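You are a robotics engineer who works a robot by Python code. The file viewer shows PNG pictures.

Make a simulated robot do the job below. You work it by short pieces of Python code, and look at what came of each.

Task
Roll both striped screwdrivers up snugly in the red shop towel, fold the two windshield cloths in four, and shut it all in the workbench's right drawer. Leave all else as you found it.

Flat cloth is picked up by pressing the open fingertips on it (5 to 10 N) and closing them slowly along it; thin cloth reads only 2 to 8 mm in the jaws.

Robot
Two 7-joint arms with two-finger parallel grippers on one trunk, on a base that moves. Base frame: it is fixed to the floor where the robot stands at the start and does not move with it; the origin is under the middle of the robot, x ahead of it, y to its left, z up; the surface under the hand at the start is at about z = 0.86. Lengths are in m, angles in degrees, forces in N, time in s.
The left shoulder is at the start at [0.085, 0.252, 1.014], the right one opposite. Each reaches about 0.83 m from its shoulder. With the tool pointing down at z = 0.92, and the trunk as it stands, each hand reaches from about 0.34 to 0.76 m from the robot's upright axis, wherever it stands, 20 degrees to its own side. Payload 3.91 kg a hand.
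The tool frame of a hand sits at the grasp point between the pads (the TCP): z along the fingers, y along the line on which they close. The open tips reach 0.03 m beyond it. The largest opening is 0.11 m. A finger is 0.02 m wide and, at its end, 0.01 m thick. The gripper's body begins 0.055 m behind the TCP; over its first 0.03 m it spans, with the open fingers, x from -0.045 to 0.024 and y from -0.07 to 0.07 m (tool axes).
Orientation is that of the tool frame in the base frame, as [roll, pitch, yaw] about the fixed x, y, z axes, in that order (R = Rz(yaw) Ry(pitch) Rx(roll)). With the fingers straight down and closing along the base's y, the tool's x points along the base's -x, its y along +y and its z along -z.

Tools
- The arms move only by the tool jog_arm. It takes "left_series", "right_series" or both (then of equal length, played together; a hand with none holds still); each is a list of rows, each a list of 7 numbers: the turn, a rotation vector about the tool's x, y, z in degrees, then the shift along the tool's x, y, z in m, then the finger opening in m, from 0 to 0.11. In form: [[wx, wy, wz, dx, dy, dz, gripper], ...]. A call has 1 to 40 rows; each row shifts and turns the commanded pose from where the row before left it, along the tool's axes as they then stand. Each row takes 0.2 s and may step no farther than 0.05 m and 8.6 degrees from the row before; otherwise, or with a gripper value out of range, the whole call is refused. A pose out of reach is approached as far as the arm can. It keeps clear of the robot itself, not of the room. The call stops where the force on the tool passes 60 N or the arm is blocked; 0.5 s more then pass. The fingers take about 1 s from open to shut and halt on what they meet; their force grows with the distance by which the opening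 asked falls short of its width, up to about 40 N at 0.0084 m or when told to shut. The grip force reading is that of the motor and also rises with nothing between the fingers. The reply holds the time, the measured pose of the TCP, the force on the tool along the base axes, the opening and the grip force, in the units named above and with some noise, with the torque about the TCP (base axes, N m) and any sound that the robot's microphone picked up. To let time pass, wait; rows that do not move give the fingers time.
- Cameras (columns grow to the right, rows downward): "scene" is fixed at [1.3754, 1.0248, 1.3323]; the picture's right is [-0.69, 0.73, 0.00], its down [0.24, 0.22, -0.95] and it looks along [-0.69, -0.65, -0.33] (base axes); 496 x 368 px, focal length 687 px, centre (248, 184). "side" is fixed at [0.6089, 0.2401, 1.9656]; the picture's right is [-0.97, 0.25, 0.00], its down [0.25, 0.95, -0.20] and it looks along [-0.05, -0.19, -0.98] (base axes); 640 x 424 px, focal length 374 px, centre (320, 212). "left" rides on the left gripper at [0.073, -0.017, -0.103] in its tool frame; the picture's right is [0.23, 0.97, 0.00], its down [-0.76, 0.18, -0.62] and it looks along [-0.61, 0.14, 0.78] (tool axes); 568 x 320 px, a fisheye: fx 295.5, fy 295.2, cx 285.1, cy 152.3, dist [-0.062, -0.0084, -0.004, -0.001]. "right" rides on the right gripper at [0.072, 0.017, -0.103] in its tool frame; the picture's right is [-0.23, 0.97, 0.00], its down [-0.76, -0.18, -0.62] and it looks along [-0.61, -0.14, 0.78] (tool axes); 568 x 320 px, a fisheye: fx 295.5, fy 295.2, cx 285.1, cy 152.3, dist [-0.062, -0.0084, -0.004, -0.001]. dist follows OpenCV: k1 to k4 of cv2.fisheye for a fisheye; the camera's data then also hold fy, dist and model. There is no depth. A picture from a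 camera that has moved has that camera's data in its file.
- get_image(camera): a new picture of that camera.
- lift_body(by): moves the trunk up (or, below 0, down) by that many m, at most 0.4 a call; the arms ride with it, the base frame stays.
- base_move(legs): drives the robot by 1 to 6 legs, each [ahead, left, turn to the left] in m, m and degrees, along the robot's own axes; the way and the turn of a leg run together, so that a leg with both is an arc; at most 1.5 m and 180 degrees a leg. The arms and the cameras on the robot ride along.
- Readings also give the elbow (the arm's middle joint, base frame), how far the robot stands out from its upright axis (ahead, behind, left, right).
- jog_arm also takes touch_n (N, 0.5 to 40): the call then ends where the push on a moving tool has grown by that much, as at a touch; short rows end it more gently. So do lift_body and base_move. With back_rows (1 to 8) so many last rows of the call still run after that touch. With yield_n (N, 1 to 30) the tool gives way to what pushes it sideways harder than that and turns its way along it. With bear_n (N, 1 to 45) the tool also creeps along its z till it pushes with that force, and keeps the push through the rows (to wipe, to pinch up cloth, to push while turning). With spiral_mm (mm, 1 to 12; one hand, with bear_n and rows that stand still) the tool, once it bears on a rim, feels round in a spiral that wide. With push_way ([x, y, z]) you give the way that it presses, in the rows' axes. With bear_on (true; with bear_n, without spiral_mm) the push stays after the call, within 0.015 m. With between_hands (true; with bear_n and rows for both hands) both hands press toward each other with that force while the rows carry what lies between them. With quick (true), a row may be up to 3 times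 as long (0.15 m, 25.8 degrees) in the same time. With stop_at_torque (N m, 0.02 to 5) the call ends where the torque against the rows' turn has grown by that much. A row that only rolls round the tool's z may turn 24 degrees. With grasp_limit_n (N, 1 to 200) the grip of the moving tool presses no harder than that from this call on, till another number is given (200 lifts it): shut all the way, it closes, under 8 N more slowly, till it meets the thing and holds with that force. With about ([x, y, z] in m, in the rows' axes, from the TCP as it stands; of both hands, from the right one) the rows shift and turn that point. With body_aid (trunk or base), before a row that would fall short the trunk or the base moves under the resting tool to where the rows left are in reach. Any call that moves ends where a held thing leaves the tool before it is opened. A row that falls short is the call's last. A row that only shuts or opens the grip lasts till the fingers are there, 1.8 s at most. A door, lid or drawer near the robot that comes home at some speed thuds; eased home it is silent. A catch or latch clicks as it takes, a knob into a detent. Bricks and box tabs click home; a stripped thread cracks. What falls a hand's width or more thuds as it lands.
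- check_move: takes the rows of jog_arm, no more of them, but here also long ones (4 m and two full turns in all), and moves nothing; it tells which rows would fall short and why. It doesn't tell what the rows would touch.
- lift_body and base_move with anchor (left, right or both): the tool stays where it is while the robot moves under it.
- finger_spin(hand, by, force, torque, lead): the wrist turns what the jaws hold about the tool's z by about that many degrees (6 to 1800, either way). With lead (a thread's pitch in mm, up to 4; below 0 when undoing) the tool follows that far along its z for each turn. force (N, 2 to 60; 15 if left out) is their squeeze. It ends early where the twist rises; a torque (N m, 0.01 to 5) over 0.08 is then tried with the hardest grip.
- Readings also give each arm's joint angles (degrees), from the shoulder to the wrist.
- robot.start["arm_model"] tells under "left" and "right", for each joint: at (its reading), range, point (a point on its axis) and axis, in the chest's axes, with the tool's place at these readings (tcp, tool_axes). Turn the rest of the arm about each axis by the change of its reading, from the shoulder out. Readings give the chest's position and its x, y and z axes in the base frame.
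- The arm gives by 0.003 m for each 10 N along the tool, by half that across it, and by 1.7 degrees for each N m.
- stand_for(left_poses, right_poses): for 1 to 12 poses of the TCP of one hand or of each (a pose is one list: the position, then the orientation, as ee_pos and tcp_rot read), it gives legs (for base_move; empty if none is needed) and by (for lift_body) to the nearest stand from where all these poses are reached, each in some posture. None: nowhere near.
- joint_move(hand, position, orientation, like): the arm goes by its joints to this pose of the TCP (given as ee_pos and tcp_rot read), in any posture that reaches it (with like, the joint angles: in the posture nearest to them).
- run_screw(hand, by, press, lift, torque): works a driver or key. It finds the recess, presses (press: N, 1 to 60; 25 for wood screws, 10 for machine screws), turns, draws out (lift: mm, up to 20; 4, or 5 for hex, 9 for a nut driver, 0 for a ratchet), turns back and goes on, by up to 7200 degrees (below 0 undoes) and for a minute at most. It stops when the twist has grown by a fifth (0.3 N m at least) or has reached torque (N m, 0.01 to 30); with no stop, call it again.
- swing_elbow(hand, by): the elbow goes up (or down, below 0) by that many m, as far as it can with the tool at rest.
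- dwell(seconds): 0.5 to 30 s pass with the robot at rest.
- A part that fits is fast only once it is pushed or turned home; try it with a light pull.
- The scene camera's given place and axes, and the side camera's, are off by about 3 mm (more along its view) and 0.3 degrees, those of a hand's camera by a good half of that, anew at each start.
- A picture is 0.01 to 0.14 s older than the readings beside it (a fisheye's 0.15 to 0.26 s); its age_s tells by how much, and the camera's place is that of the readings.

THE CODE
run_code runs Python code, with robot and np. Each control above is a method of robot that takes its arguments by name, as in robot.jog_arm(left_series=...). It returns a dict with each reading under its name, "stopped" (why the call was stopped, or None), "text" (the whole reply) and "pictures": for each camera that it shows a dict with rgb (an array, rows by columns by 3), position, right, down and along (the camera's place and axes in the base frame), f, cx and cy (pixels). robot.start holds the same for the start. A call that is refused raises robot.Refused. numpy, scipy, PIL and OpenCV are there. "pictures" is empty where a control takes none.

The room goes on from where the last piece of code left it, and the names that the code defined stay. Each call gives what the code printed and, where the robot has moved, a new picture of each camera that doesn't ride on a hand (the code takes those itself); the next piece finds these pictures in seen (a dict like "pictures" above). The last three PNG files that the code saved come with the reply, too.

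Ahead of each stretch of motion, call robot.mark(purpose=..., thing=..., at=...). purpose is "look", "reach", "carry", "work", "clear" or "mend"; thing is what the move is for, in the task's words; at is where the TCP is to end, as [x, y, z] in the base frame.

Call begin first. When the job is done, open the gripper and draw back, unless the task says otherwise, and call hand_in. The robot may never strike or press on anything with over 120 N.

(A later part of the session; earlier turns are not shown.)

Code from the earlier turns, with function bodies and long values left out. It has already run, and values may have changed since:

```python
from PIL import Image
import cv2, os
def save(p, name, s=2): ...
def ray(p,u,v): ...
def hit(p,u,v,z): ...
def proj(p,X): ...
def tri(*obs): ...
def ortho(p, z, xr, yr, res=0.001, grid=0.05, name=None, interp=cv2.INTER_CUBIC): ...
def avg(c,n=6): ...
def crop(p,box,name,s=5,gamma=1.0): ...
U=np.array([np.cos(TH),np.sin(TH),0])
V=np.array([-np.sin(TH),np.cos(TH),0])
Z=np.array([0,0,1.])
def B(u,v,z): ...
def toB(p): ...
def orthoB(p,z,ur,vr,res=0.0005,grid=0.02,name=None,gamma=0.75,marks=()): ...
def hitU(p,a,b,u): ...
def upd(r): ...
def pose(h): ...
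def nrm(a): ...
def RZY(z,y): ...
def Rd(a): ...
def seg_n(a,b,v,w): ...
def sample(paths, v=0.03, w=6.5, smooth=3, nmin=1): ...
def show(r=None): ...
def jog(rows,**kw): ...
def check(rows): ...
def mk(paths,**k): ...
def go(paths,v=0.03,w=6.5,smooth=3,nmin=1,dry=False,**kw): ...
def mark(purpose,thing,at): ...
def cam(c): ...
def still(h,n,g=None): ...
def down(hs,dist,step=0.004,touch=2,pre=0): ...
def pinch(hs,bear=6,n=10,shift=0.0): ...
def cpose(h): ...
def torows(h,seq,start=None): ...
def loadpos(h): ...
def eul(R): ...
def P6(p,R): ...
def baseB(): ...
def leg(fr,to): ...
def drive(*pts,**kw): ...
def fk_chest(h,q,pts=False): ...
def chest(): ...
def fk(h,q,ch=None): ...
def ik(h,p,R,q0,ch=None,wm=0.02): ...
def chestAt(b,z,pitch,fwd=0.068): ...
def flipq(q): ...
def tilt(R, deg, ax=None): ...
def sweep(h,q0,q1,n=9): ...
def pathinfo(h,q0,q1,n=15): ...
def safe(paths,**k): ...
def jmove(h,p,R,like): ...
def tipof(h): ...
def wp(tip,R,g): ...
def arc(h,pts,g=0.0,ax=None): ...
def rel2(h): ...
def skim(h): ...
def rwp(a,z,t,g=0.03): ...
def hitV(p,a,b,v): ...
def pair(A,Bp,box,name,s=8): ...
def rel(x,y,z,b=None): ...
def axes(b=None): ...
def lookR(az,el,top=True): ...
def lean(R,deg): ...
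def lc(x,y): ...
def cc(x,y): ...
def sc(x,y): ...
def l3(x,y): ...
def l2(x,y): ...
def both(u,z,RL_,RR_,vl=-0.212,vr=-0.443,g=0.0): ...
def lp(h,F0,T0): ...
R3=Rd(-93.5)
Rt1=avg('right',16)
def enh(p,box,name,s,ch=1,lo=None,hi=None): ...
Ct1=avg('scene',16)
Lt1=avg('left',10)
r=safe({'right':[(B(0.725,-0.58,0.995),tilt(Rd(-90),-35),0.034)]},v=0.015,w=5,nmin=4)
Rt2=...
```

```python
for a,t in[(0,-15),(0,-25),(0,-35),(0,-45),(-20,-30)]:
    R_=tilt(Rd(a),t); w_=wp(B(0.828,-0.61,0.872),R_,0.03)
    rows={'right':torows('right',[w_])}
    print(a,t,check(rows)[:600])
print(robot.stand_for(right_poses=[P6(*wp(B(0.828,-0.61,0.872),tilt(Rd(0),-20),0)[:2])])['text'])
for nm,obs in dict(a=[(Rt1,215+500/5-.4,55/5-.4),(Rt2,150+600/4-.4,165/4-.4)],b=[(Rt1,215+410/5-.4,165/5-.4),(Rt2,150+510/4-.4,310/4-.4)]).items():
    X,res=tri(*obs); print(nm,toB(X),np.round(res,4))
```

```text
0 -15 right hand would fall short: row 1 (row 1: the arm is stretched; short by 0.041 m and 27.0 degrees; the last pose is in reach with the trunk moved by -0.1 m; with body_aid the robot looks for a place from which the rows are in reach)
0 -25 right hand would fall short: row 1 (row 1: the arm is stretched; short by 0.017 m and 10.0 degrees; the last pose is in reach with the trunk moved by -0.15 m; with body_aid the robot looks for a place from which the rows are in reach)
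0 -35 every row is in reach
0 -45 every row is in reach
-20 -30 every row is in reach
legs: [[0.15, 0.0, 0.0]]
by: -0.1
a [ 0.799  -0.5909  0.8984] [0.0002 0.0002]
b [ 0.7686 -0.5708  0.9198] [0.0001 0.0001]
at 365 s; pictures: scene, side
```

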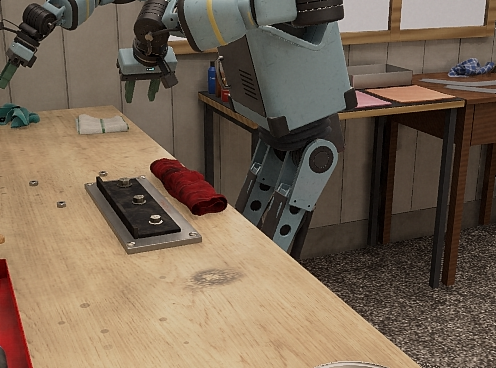

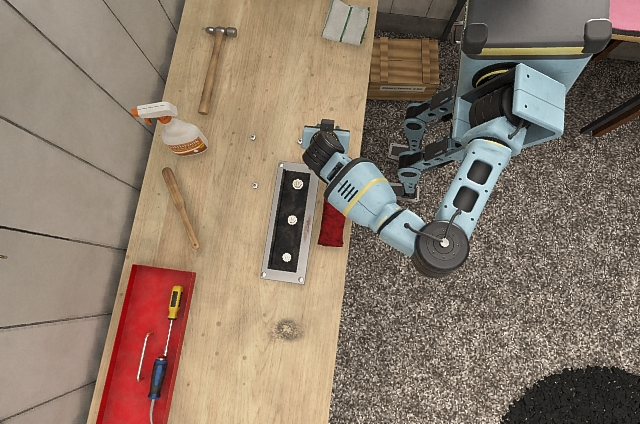

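```python
mark('reach','teal windshield cloth, far corner',B(0.785,-0.615,0.955))
r=safe({'right':[(B(0.76,-0.60,0.985),tilt(Rd(-55),-35),0.034),(B(0.782,-0.615,0.96),tilt(Rd(-15),-35),0.034)]},v=0.015,w=6.5,nmin=4)
if r:
    Rt3=avg('right',16); enh(Rt3,(100,0,430,195),'r.png',4)
```

```text
left B [0.5006 0.0499 1.0516] z [-0.   -0.61 -0.79] y [ 1. -0. -0.] F [0.1 0.4 0.2] op 0.0389 gf 0.1 q [128.2, 75.0, -120.1, 117.2, 123.8, -56.8, -59.3]
right B [ 0.7818 -0.6153  0.9597] z [ 0.57  0.   -0.82] y [ 0.79 -0.26  0.55] F [ 0.6 -0.1  0.1] op 0.0343 gf 0.1 q [103.1, 38.6, -108.1, 56.5, -92.9, 39.0, -53.6]
t 368.6 base B [ 0.0922 -0.2047] head -2.8 chest [ 0.105  -0.2075  1.2299] stopped None
at 369 s; pictures: scene, side, r.png
```

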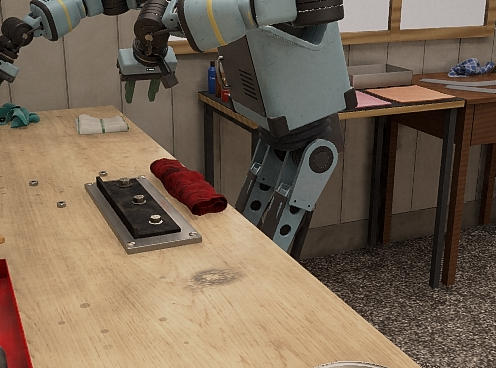

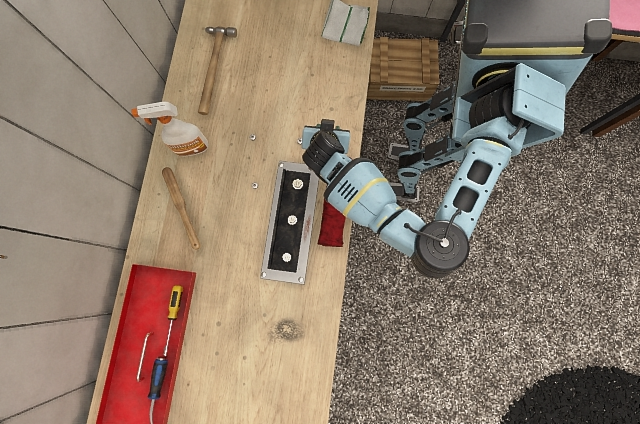

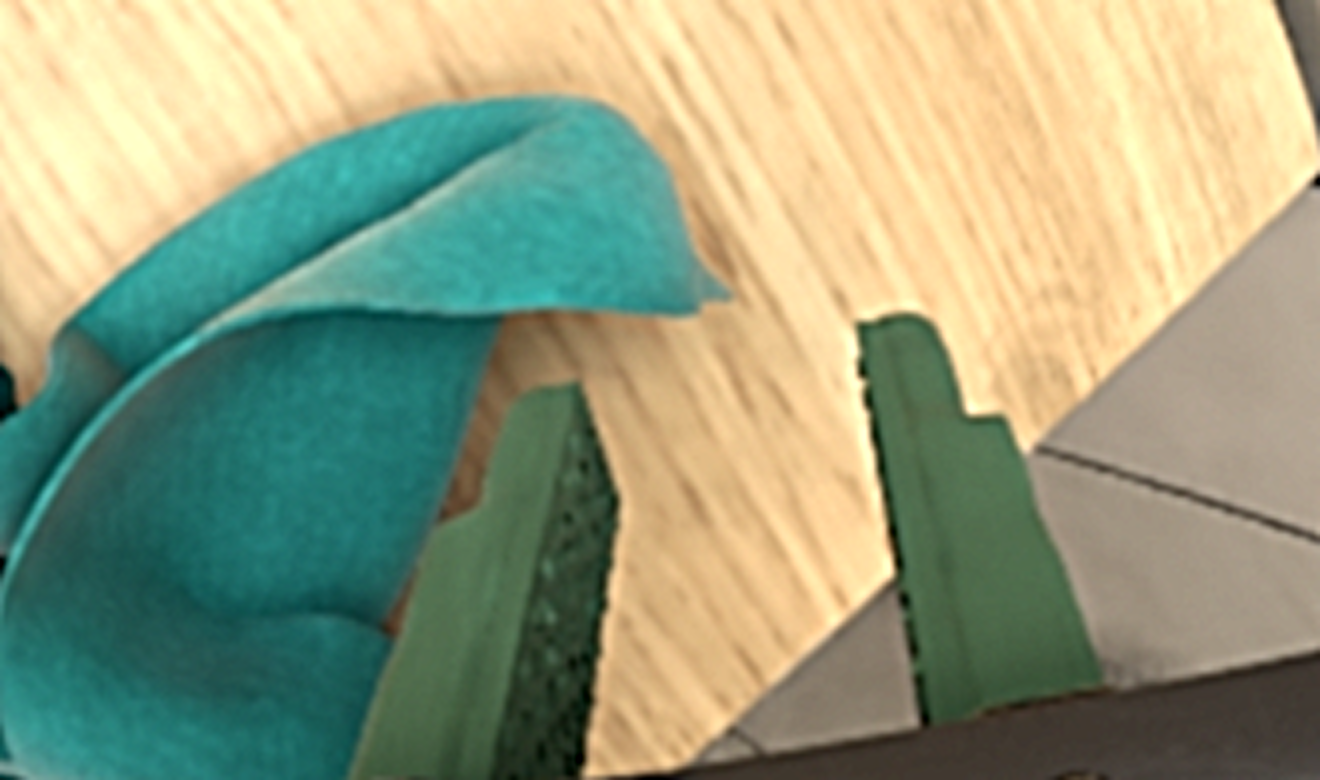

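```python
def t2(x,y): return (Rt2,150+x/4-.38,y/4-.38)
def t3(x,y): return (Rt3,100+x/4-.38,y/4-.38)
for a in[(718,33),(668,68),(690,58)]:
    for b in[(697,312),(730,297)]:
        X,res=tri(t2(*a),t3(*b)); print(a,b,toB(X),np.round(res,4))
for a,b in[((600,165),(500,317)),((510,310),(230,320)),((500,80),(590,105)),((560,48),(660,160))]:
    X,res=tri(t2(*a),t3(*b)); print(a,b,toB(X),np.round(res,4))
enh(Rt2,(280,0,345,55),'r2.png',12); enh(Rt3,(230,15,295,95),'r3.png',12)
```

```text
(718, 33) (697, 312) [ 0.8274 -0.6216  0.8792] [0.0043 0.0043]
(718, 33) (730, 297) [ 0.8316 -0.6227  0.8774] [0.001 0.001]
(668, 68) (697, 312) [ 0.811  -0.6078  0.9117] [0.0006 0.0006]
(668, 68) (730, 297) [ 0.8128 -0.6077  0.9144] [0.002 0.002]
(690, 58) (697, 312) [ 0.8173 -0.6133  0.8979] [0.0015 0.0015]
(690, 58) (730, 297) [ 0.8195 -0.6134  0.9   ] [0.0014 0.0014]
(600, 165) (500, 317) [ 0.7885 -0.59    0.9175] [0.0041 0.0041]
(510, 310) (230, 320) [ 0.7612 -0.5683  0.9304] [0.0063 0.0063]
(500, 80) (590, 105) [ 0.8201 -0.575   0.8992] [0.0016 0.0016]
(560, 48) (660, 160) [ 0.8242 -0.5883  0.9005] [0.0013 0.0013]
at 369 s; pictures: r2.png, r3.png
```

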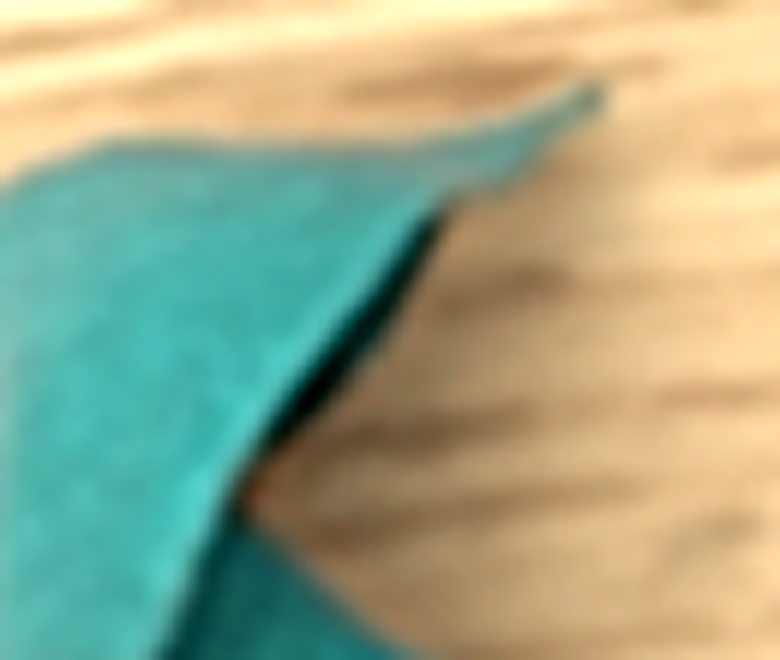

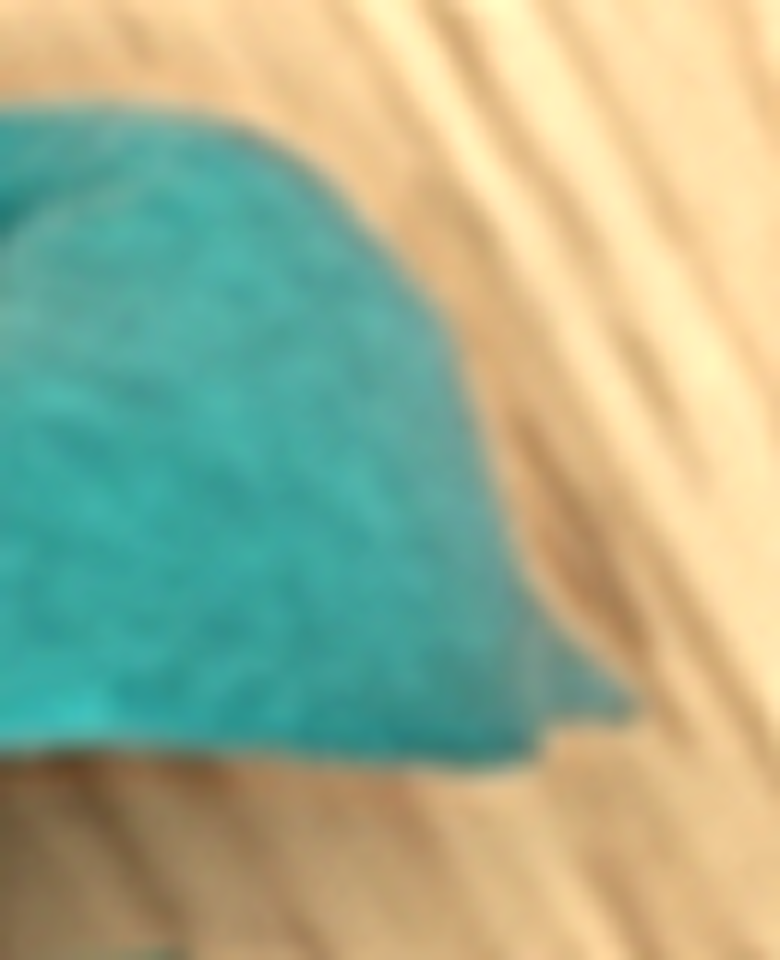

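```python
mark('reach','teal windshield cloth, near right corner',B(0.675,-0.655,0.96))
r=safe({'right':[(B(0.74,-0.635,0.975),tilt(Rd(-8),-22),0.04),(B(0.675,-0.66,0.96),tilt(Rd(0),-5),0.046)]},v=0.018,w=6.5,nmin=4)
if r:
    Rt4=avg('right',16); enh(Rt4,(120,0,450,195),'r.png',4)
    orthoB(Rt4,0.868,(0.60,0.78),(-0.72,-0.56),res=0.0002,grid=0.02,name='r0.png',gamma=1.0)
```

```text
left B [0.5004 0.0499 1.0517] z [-0.   -0.61 -0.79] y [ 1. -0. -0.] F [0.  0.2 0.2] op 0.0389 gf 0.1 q [128.2, 75.0, -120.1, 117.1, 123.8, -56.8, -59.3]
right B [ 0.675  -0.6602  0.9607] z [ 0.09 -0.01 -1.  ] y [1.   0.   0.09] F [0.4 0.2 0. ] op 0.0462 gf 0.2 q [107.9, 44.2, -110.5, 59.4, -80.1, 69.7, -79.1]
t 370.9 base B [ 0.0922 -0.2047] head -2.8 chest [ 0.1047 -0.2076  1.2302] stopped None
at 371 s; pictures: scene, side, r.png, r0.png
```

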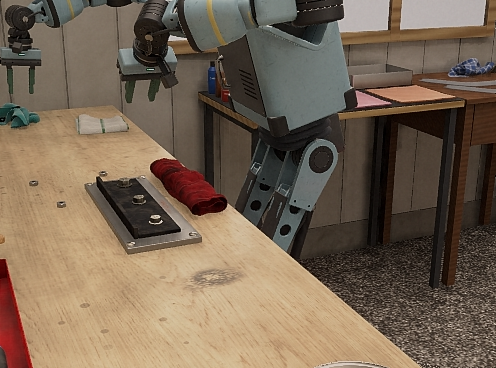

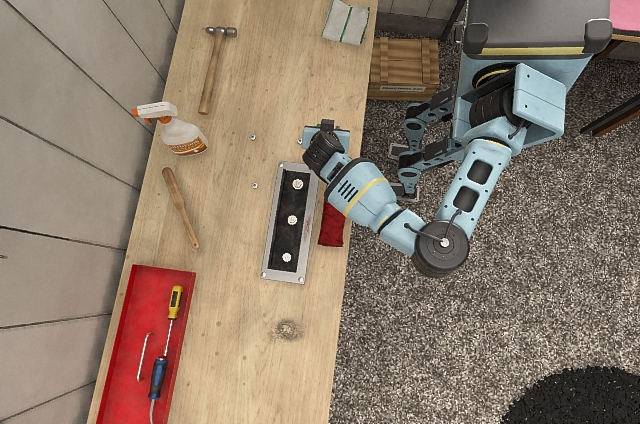

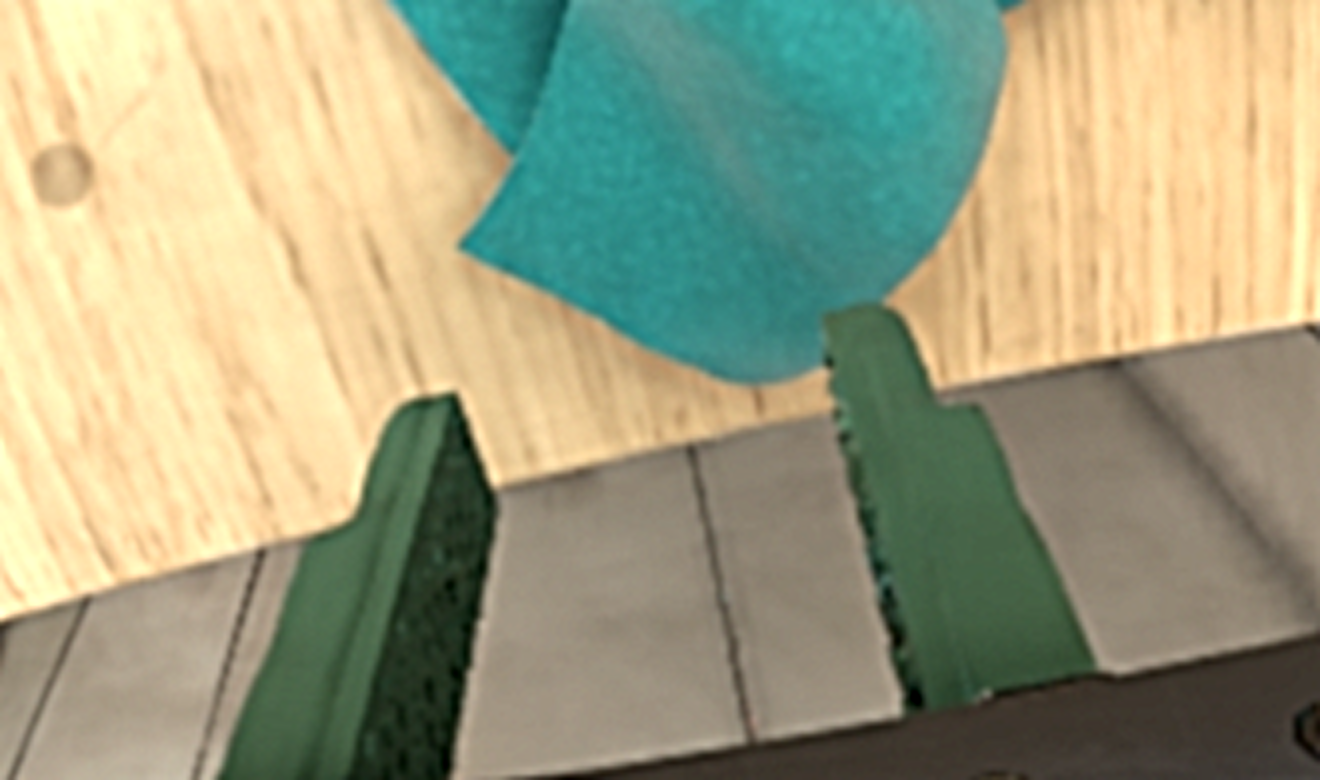

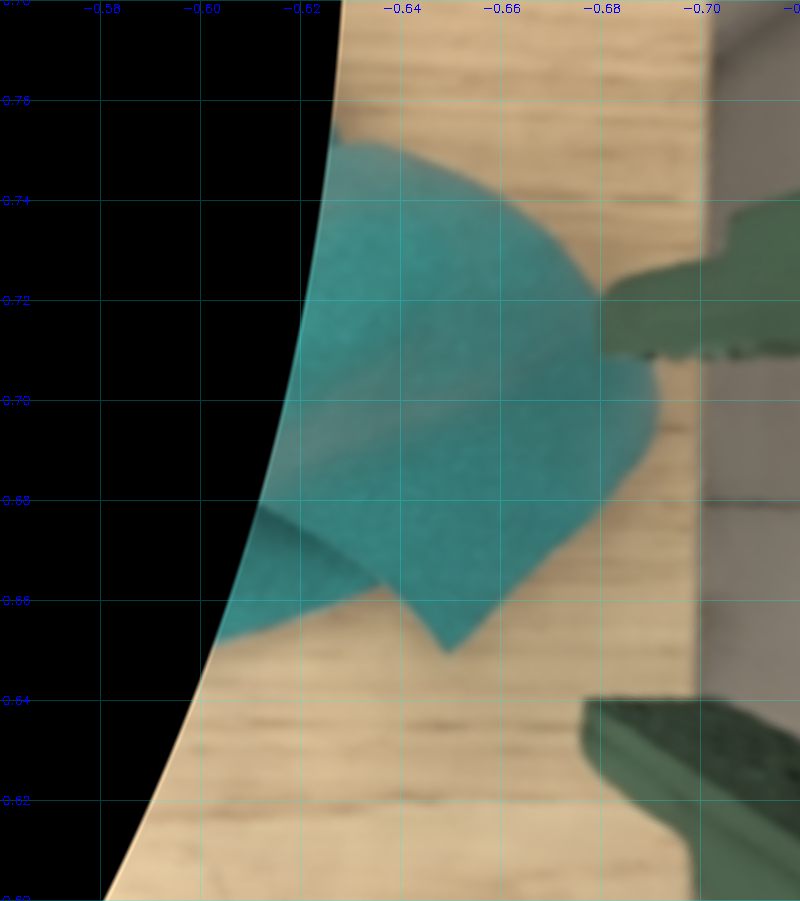

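```python
aB=-45; dB=np.cos(np.radians(aB))*U+np.sin(np.radians(aB))*V; dA=np.cross(Z,dB)
Rc=tilt(Rd(aB),-48,dA); print(toB(Rc.apply([0,0,1])),toB(Rc.apply([0,1,0])))
K=B(0.649,-0.650,0.868)
pre=K-0.03*dB+0.008*dA+0.028*Z
mark('reach','teal windshield cloth, near right corner',pre)
r=safe({'right':[wp(B(0.645,-0.645,0.925),tilt(Rd(-25),-25,dA),0.034),wp(pre,Rc,0.026)]},v=0.015,w=6.5,nmin=4)
if r:
    Rt5=avg('right',16); enh(Rt5,(120,0,450,195),'r.png',4)
```

```text
[ 0.5255 -0.5255 -0.6691] [ 0.4731 -0.4731  0.7431]
left B [0.5005 0.0499 1.0517] z [-0.   -0.61 -0.79] y [ 1. -0. -0.] F [0.2 0.4 0.3] op 0.0389 gf 0.0 q [128.0, 74.9, -120.2, 117.0, 123.8, -56.7, -59.4]
right B [ 0.6178 -0.6072  0.916 ] z [ 0.53 -0.52 -0.67] y [ 0.47 -0.47  0.74] F [-0.2 -0.1 -0.3] op 0.0264 gf 0.1 q [105.0, 47.7, -122.2, 102.4, -147.3, 75.5, 29.7]
t 373.8 base B [ 0.0922 -0.2047] head -2.8 chest [ 0.1042 -0.2073  1.231 ] stopped None
at 374 s; pictures: scene, side, r.png
```

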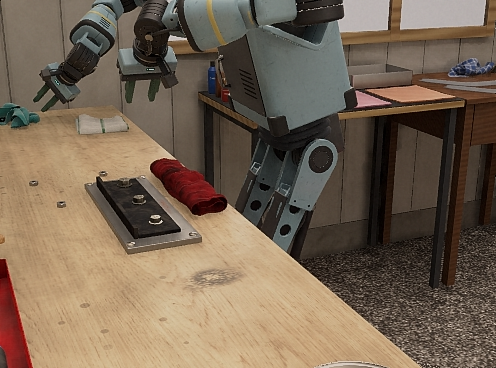

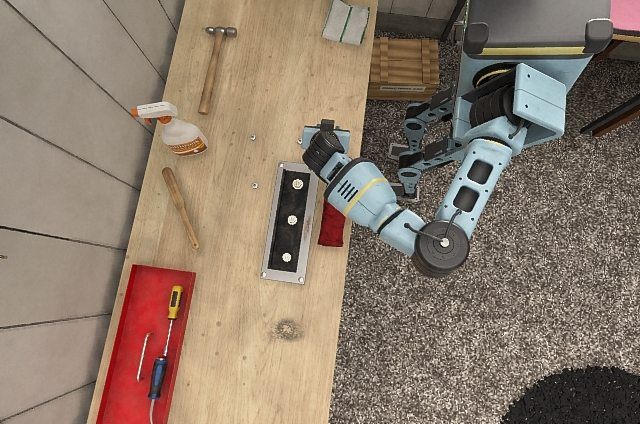

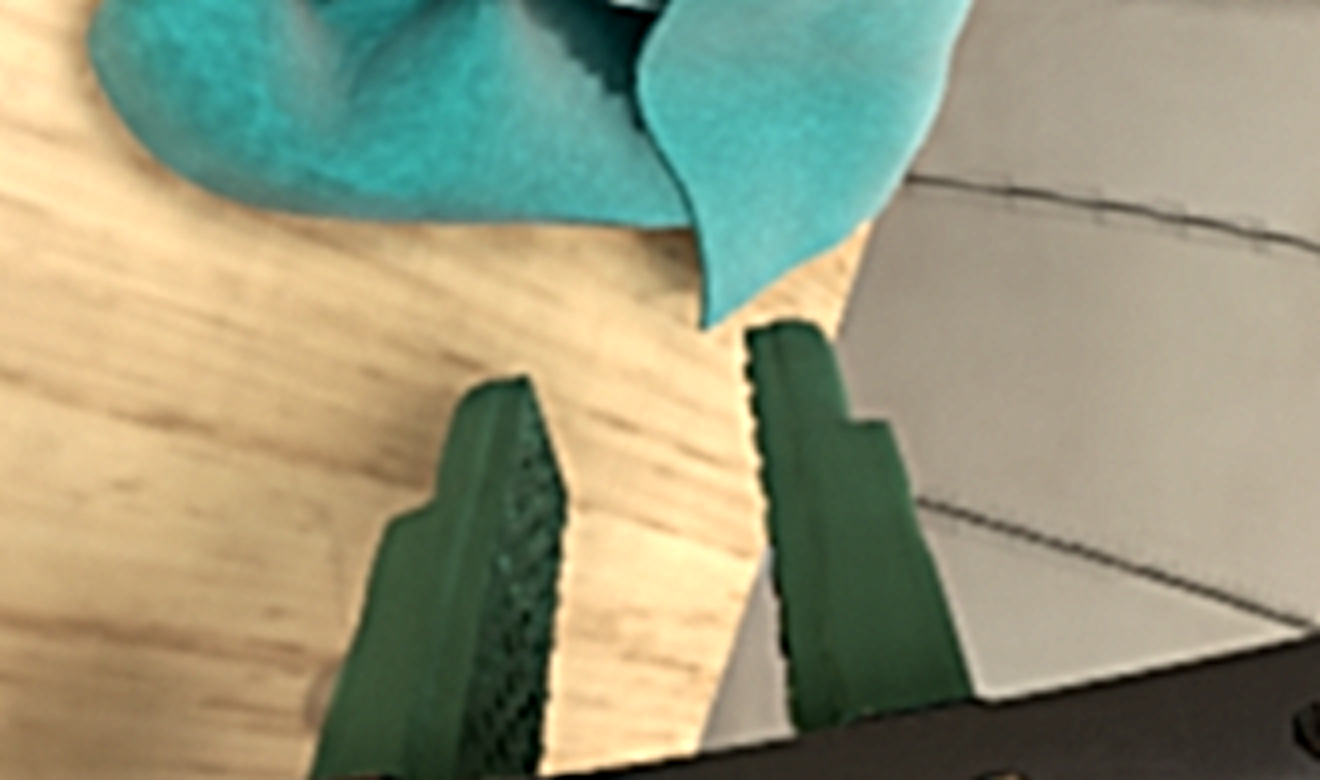

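```python
def t4(x,y): return (Rt4,120+x/4-.38,y/4-.38)
def t5(x,y): return (Rt5,120+x/4-.38,y/4-.38)
Kt,res=tri(t4(460,247),t5(705,330)); print('corner',toB(Kt),res)
def match(p4,cands):
    best=None
    for c in cands:
        X,res=tri(t4(*p4),t5(*c))
        if best is None or res[0]<best[0]: best=(res[0],c,X)
    return best
def dense(pts,n=40):
    pts=np.array(pts,float); return np.concatenate([np.linspace(a,b,n) for a,b in zip(pts[:-1],pts[1:])])
eA=dense([(705,330),(703,270),(692,215),(670,165),(645,120),(640,70),(660,20)])
for p in[(490,200),(515,155),(540,95),(560,30)]:
    r_,c,X=match(p,eA); print('edgeA',p,c.round(),toB(X),round(r_,4))
eB=dense([(705,330),(790,272),(860,228),(910,165)])
for p in[(520,277),(600,318),(680,362)]:
    r_,c,X=match(p,eB); print('edgeB',p,c.round(),toB(X),round(r_,4))
eL=dense([(690,230),(400,222),(250,205),(130,140)])
for p in[(510,150),(450,80),(395,5)]:
    r_,c,X=match(p,eL); print('lower',p,c.round(),toB(X),round(r_,4))
print('bench knot',toB(tri(t4(63,175),t5(325,700))[0]))
```

```text
corner [ 0.6515 -0.647   0.8753] [np.float64(0.0005267885309815187), np.float64(0.0005267885309814771)]
edgeA (490, 200) [703. 278.] [ 0.6586 -0.6399  0.8777] 0.0001
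edgeA (515, 155) [694. 226.] [ 0.6647 -0.6332  0.8788] 0.0
edgeA (540, 95) [669. 164.] [ 0.6712 -0.6245  0.8785] 0.0
edgeA (560, 30) [643. 101.] [ 0.6769 -0.6145  0.8795] 0.0
edgeB (520, 277) [736. 309.] [ 0.6586 -0.6572  0.871 ] 0.0
edgeB (600, 318) [792. 271.] [ 0.67   -0.6689  0.8707] 0.0
edgeB (680, 362) [844. 238.] [ 0.6817 -0.6817  0.8701] 0.0
lower (510, 150) [675. 230.] [ 0.6638 -0.633   0.8755] 0.0
lower (450, 80) [616. 228.] [ 0.6583 -0.6177  0.8794] 0.0001
lower (395, 5) [504. 225.] [ 0.6529 -0.6032  0.8742] 0.0
bench knot [ 0.5799 -0.6117  0.856 ]
at 374 s; pictures: none, as the robot has not moved
```

```python
yc=Rc.apply([0,1,0]); K0=np.array([Kt[0],Kt[1],0.0])
def lowedge(b,a,z,g): return wp(K0+b*dB+a*dA+z*Z+g/2*yc,Rc,g)
r=safe({'right':[lowedge(-0.014,0.002,0.877,0.026)]},v=0.01,smooth=2)
r=down(['right'],0.014,0.002,1.5)
e=tipof('right')-0.013*yc; print('lower inner edge',toB(e))
Rt6=avg('right',8); enh(Rt6,(170,0,400,160),'r.png',5)
```

```text
left B [0.5005 0.0498 1.0517] z [-0.   -0.61 -0.79] y [ 1. -0. -0.] F [ 0.2 -0.   0. ] op 0.0389 gf 0.0 q [128.0, 74.9, -120.2, 117.0, 123.8, -56.7, -59.4]
right B [ 0.6329 -0.6266  0.9066] z [ 0.52 -0.52 -0.67] y [ 0.48 -0.47  0.74] F [ 0.1  0.  -0.3] op 0.0264 gf 0.3 q [104.9, 47.3, -123.5, 97.4, -146.9, 70.9, 28.4]
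t 374.8 base B [ 0.0922 -0.2047] head -2.8 chest [ 0.1045 -0.2074  1.2308] stopped None
left B [0.5004 0.0499 1.0515] z [-0.   -0.61 -0.79] y [ 1. -0. -0.] F [-0.   0.3  0. ] op 0.0389 gf 0.0 q [128.0, 74.9, -120.2, 117.0, 123.8, -56.7, -59.4]
right B [ 0.6329 -0.6258  0.8997] z [ 0.53 -0.52 -0.67] y [ 0.47 -0.47  0.74] F [ 0.3 -0.3  0.1] op 0.0261 gf 0.2 q [103.9, 46.9, -123.5, 96.7, -147.5, 70.5, 28.9]
t 376.4 base B [ 0.0922 -0.2047] head -2.8 chest [ 0.1044 -0.2074  1.2308] stopped stopped in row 5 (right hand): the force on the tool changed by as much as was asked; the commanded pose now lies on the row's line, as far along as the tool got
lower inner edge [ 0.6425 -0.6354  0.8699]
at 376 s; pictures: scene, side, r.png
```

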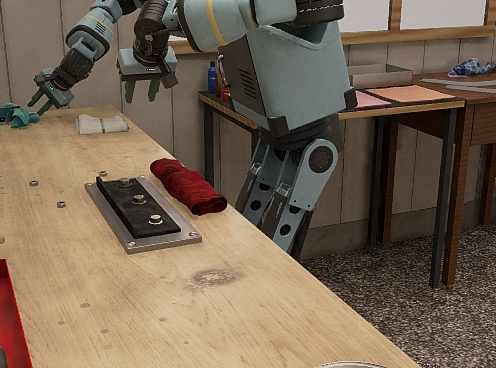

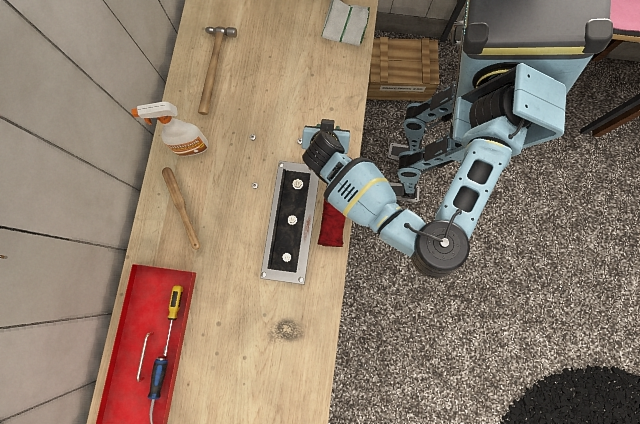

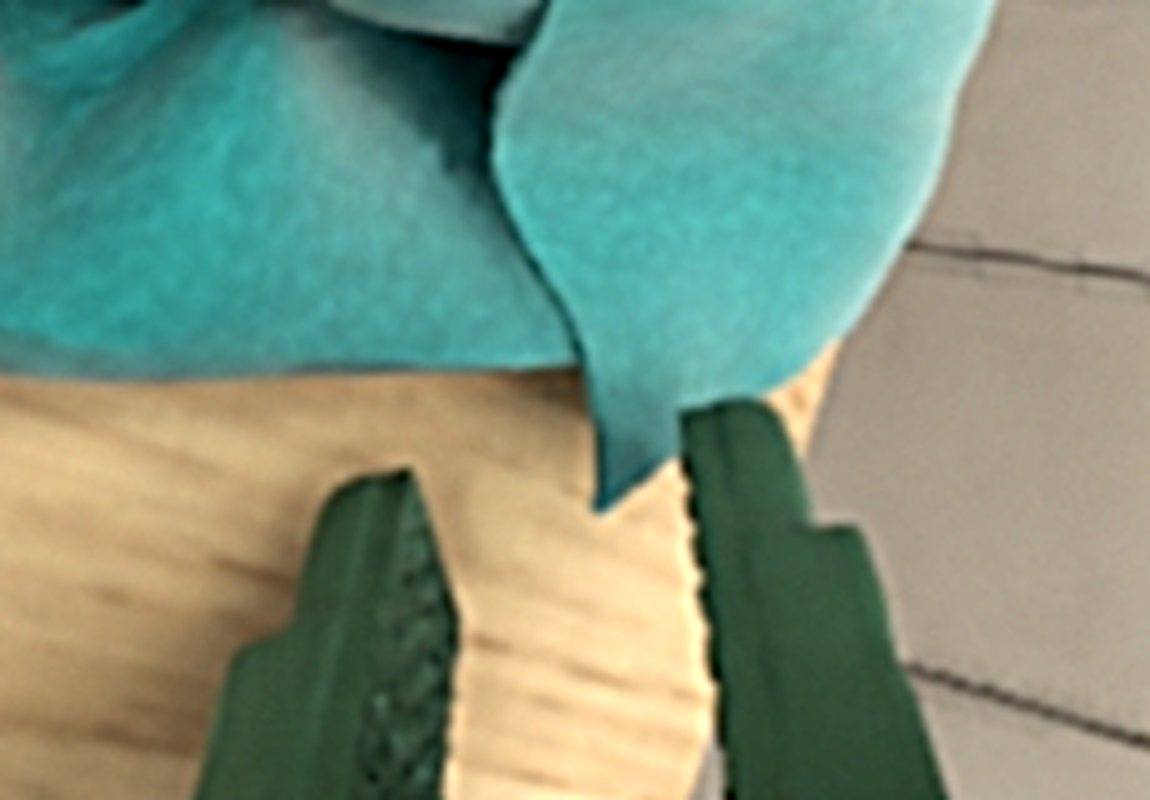

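```python
r=safe({'right':[lowedge(-0.006,0.003,0.871,0.026),lowedge(0.016,0.003,0.871,0.026)]},v=0.007,smooth=2)
Rt7=avg('right',8); enh(Rt7,(170,0,400,160),'r.png',5)
```

```text
left B [0.5005 0.0499 1.0516] z [-0.   -0.61 -0.79] y [ 1. -0. -0.] F [-0.1  0.3  0.1] op 0.0389 gf 0.1 q [128.0, 74.9, -120.2, 117.0, 123.8, -56.7, -59.4]
right B [ 0.6552 -0.6472  0.9004] z [ 0.53 -0.52 -0.67] y [ 0.47 -0.48  0.74] F [-0.2  0.1 -0.4] op 0.0264 gf 0.1 q [103.6, 46.4, -122.8, 90.4, -146.0, 65.9, 25.1]
t 377.8 base B [ 0.0922 -0.2047] head -2.8 chest [ 0.1045 -0.2073  1.2308] stopped None
at 378 s; pictures: scene, side, r.png
```

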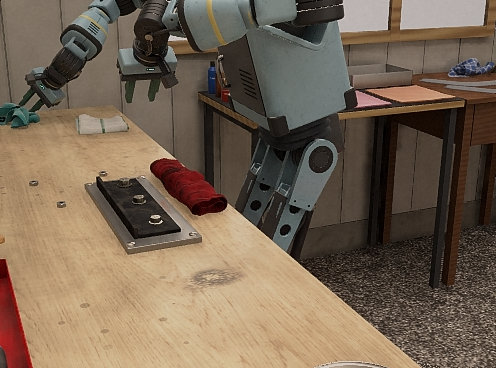

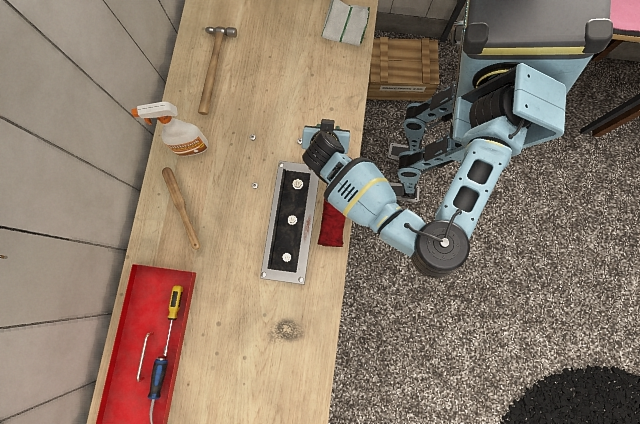

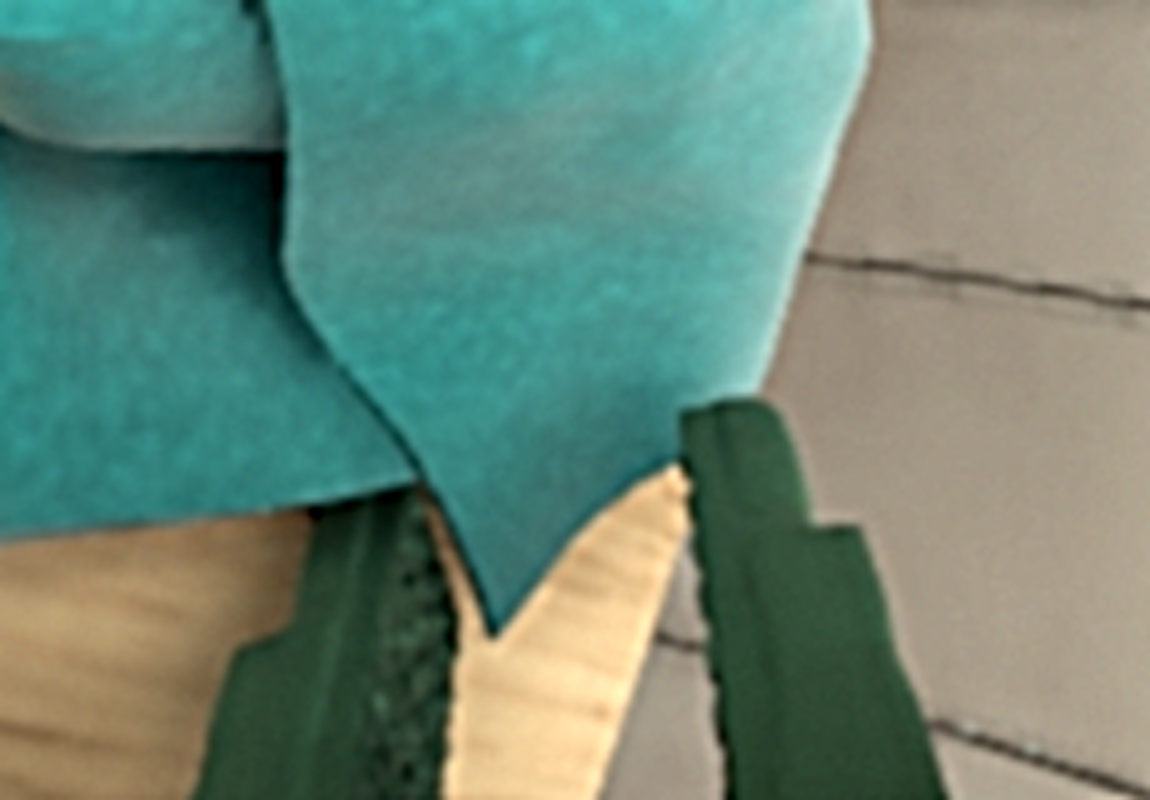

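```python
def t6(x,y): return (Rt6,170+x/5-.4,y/5-.4)
def t7(x,y): return (Rt7,170+x/5-.4,y/5-.4)
pR,RR=pose('right')
for nm,obs in dict(c67=[t6(598,513),t7(495,637)],c47=[t4(460,247),t7(495,637)]).items():
    X,res=tri(*obs); print(nm,toB(X),np.round(res,4),'tool',RR.inv().apply(X-pR))
eL7=dense([(0,545),(300,508),(415,480)])
for p in[(510,150),(480,115),(450,80),(395,5)]:
    best=min((tri(t4(*p),t7(*c))[1][0],tuple(c)) for c in eL7); X,_=tri(t4(*p),t7(*best[1])); print('lower',np.round(best[1]),toB(X),round(best[0],4),'tool',RR.inv().apply(X-pR))
eA7=dense([(495,637),(420,480),(340,360),(285,265)])
for p in[(490,200),(515,155),(540,95)]:
    best=min((tri(t4(*p),t7(*c))[1][0],tuple(c)) for c in eA7); X,_=tri(t4(*p),t7(*best[1])); print('A',np.round(best[1]),toB(X),round(best[0],4),'tool',RR.inv().apply(X-pR))
eB7=dense([(495,637),(590,520),(680,460)])
for p in[(520,277),(600,318)]:
    best=min((tri(t4(*p),t7(*c))[1][0],tuple(c)) for c in eB7); X,_=tri(t4(*p),t7(*best[1])); print('B',np.round(best[1]),toB(X),round(best[0],4),'tool',RR.inv().apply(X-pR))
for x in(-0.01,0.01): print((proj(Rt7,pR+RR.apply([x,-0.0132,0.03]))-[170,0]+.4)*5)
```

```text
c67 [ 0.6571 -0.7112  0.8219] [0.0027 0.0027] tool [-0.044  -0.0267  0.0872]
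c47 [ 0.6562 -0.6407  0.8938] [0.0021 0.0021] tool [ 0.0053 -0.0075  0.0015]
lower [223. 517.] [ 0.6613 -0.6393  0.8502] 0.0 tool [ 0.0098 -0.038   0.0328]
lower [115. 531.] [ 0.6565 -0.6334  0.8389] 0.0 tool [ 0.0106 -0.0515  0.0348]
lower [  8. 544.] [ 0.6514 -0.6268  0.8265] 0.0 tool [ 0.0117 -0.0662  0.037 ]
lower [  0. 545.] [ 0.6532 -0.6032  0.8723] 0.0007 tool [ 0.0298 -0.0427 -0.0051]
A [478. 601.] [ 0.6608 -0.6347  0.8956] 0.0001 tool [ 0.0128 -0.0069 -0.0003]
A [437. 516.] [ 0.6662 -0.6294  0.8936] 0.0001 tool [ 0.0204 -0.0083  0.0011]
A [379. 418.] [ 0.672  -0.6216  0.8921] 0.0 tool [ 0.03   -0.0103  0.0011]
B [510. 619.] [ 0.6599 -0.653   0.8823] 0.0001 tool [-0.0008 -0.0083  0.0177]
B [575. 538.] [ 0.6703 -0.6672  0.8746] 0.0001 tool [-0.0036 -0.0024  0.0358]
[491.9184 634.9091]
[441.5256 476.0949]
at 378 s; pictures: none, as the robot has not moved
```

```python
from PIL import ImageDraw
ptsA=[B(0.6515,-0.647,0.8753),B(0.6586,-0.6399,0.8777),B(0.6647,-0.6332,0.8788),B(0.6712,-0.6245,0.8785),B(0.6769,-0.6145,0.8795)]
ptsB=[B(0.6586,-0.6572,0.871),B(0.67,-0.6689,0.8707),B(0.6817,-0.6817,0.8701)]
ptsL=[B(0.6638,-0.633,0.8755),B(0.6583,-0.6177,0.8794),B(0.6529,-0.6032,0.8742)]
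for P_,nm in[(Rt6,'r6.png'),(Rt7,'r7.png')]:
    enh(P_,(170,0,400,160),nm,5); im=Image.open(nm); d=ImageDraw.Draw(im)
    for pts,col in[(ptsA,'red'),(ptsB,'blue'),(ptsL,'yellow')]:
        for X in pts:
            x,y=(proj(P_,X)-[170,0]+.4)*5; d.ellipse([x-6,y-6,x+6,y+6],outline=col,width=3)
    im.save(nm)
C1=avg('scene',8); enh(C1,(0,80,70,135),'c.png',14,lo=10,hi=170)
```

```text
at 378 s; pictures: r6.png, r7.png, c.png
```

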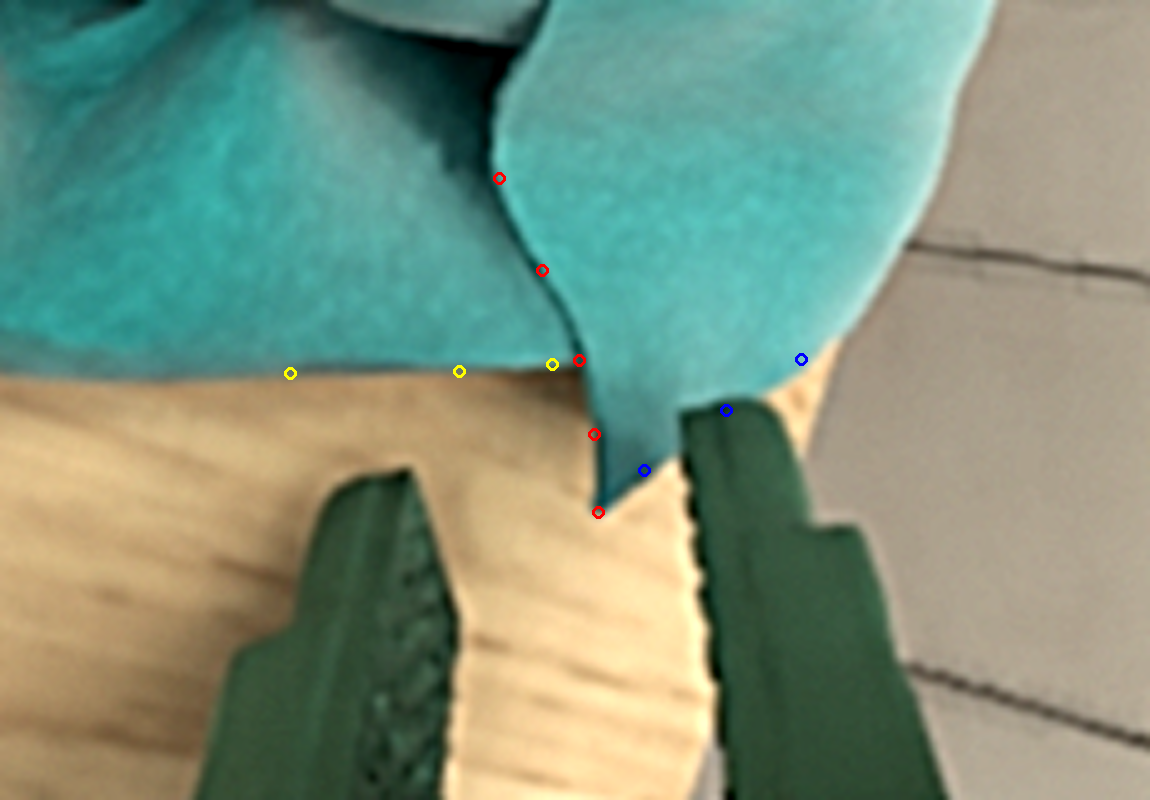

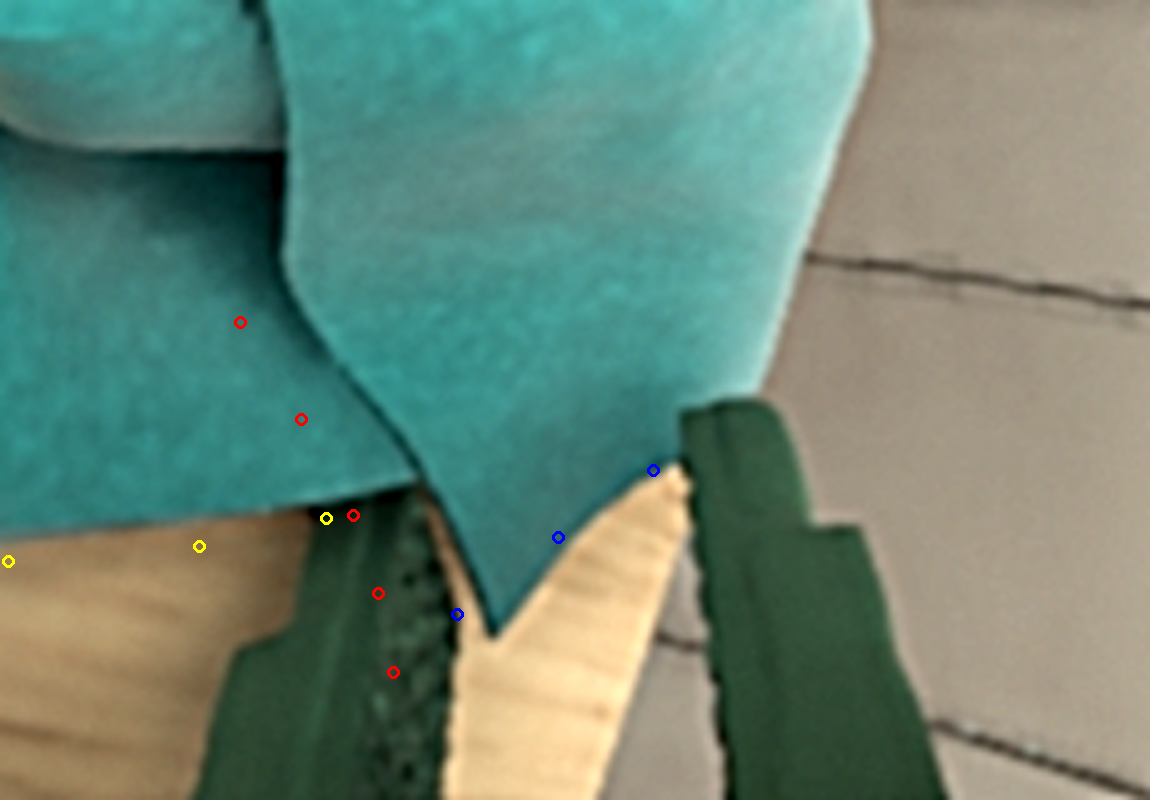

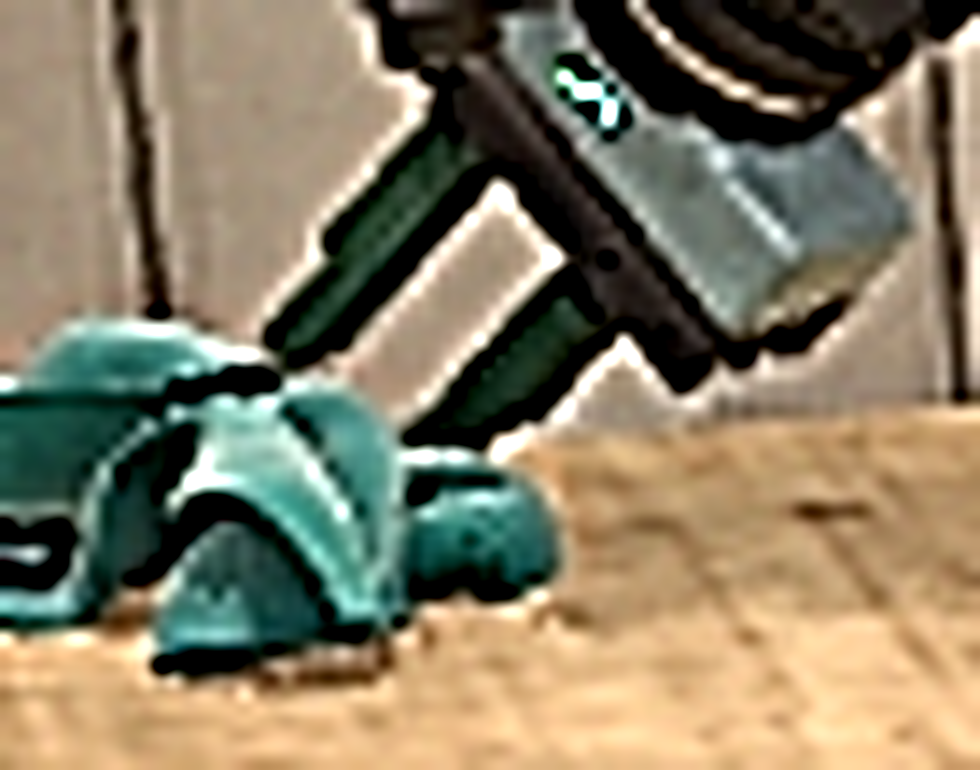

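```python
mark('work','teal windshield cloth (grip the corner)',lowedge(0.018,0,0.872,0.002)[0])
w0=lowedge(0.018,0.0,0.8715,0.026); w1=lowedge(0.018,0.0,0.8725,0.012)
r=safe({'right':[w0,w1]},v=0.003,smooth=1)
w2=lowedge(0.018,0.0,0.8735,0.003)
r=jog({'right':torows('right',[(w2[0],w2[1],0.0)])+still('right',1,0.0)}); show(r)
mark('carry','teal windshield cloth (lift by the corner)',B(0.55,-0.33,1.28))
t_=tipof('right')
r=safe({'right':[wp(t_+0.02*Z,Rc,0),wp(t_+0.06*Z+0.01*dA,tilt(Rd(-40),-35,dA),0)]},v=0.014,smooth=2)
R1=avg('right',6); save(R1,'r.png',2); C1=avg('scene',4); crop(C1,(0,50,150,145),'c.png',7,0.8)
```

```text
left B [0.5005 0.0499 1.0516] z [-0.   -0.61 -0.79] y [ 1. -0. -0.] F [-0.2  0.2  0.1] op 0.0389 gf 0.1 q [128.0, 74.9, -120.2, 117.0, 123.8, -56.7, -59.4]
right B [ 0.6514 -0.6462  0.8979] z [ 0.52 -0.53 -0.67] y [ 0.47 -0.47  0.74] F [ 0.2  0.1 -0.4] op 0.0116 gf 0.1 q [103.2, 46.4, -122.8, 90.9, -146.4, 66.8, 25.7]
t 378.9 base B [ 0.0922 -0.2047] head -2.8 chest [ 0.1044 -0.2073  1.2308] stopped None
left B [0.5005 0.0499 1.0516] z [-0.   -0.61 -0.79] y [ 1. -0. -0.] F [0.1 0.4 0.2] op 0.0389 gf 0.0 q [128.0, 74.9, -120.2, 117.0, 123.8, -56.7, -59.4]
right B [ 0.6493 -0.6448  0.8939] z [ 0.53 -0.52 -0.67] y [ 0.47 -0.47  0.75] F [ 0.3  0.1 -0.3] op 0.0017 gf 39.4 q [102.7, 46.8, -122.9, 91.5, -147.8, 66.4, 26.8]
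t 379.7 base B [ 0.0922 -0.2047] head -2.8 chest [ 0.1045 -0.2072  1.2308] stopped None
left B [0.5003 0.05   1.0514] z [-0.   -0.61 -0.79] y [ 1. -0. -0.] F [0.1 0.2 0.3] op 0.0389 gf 0.0 q [127.9, 74.8, -120.2, 117.0, 123.8, -56.6, -59.4]
right B [ 0.6597 -0.6418  0.959 ] z [ 0.4  -0.41 -0.82] y [ 0.64 -0.52  0.57] F [ 0.4  0.1 -0.3] op 0.0017 gf 40.2 q [112.6, 48.7, -120.2, 89.7, -122.9, 65.1, 2.5]
t 381.3 base B [ 0.0922 -0.2047] head -2.8 chest [ 0.1043 -0.2073  1.231 ] stopped None
at 381 s; pictures: scene, side, r.png, c.png
```

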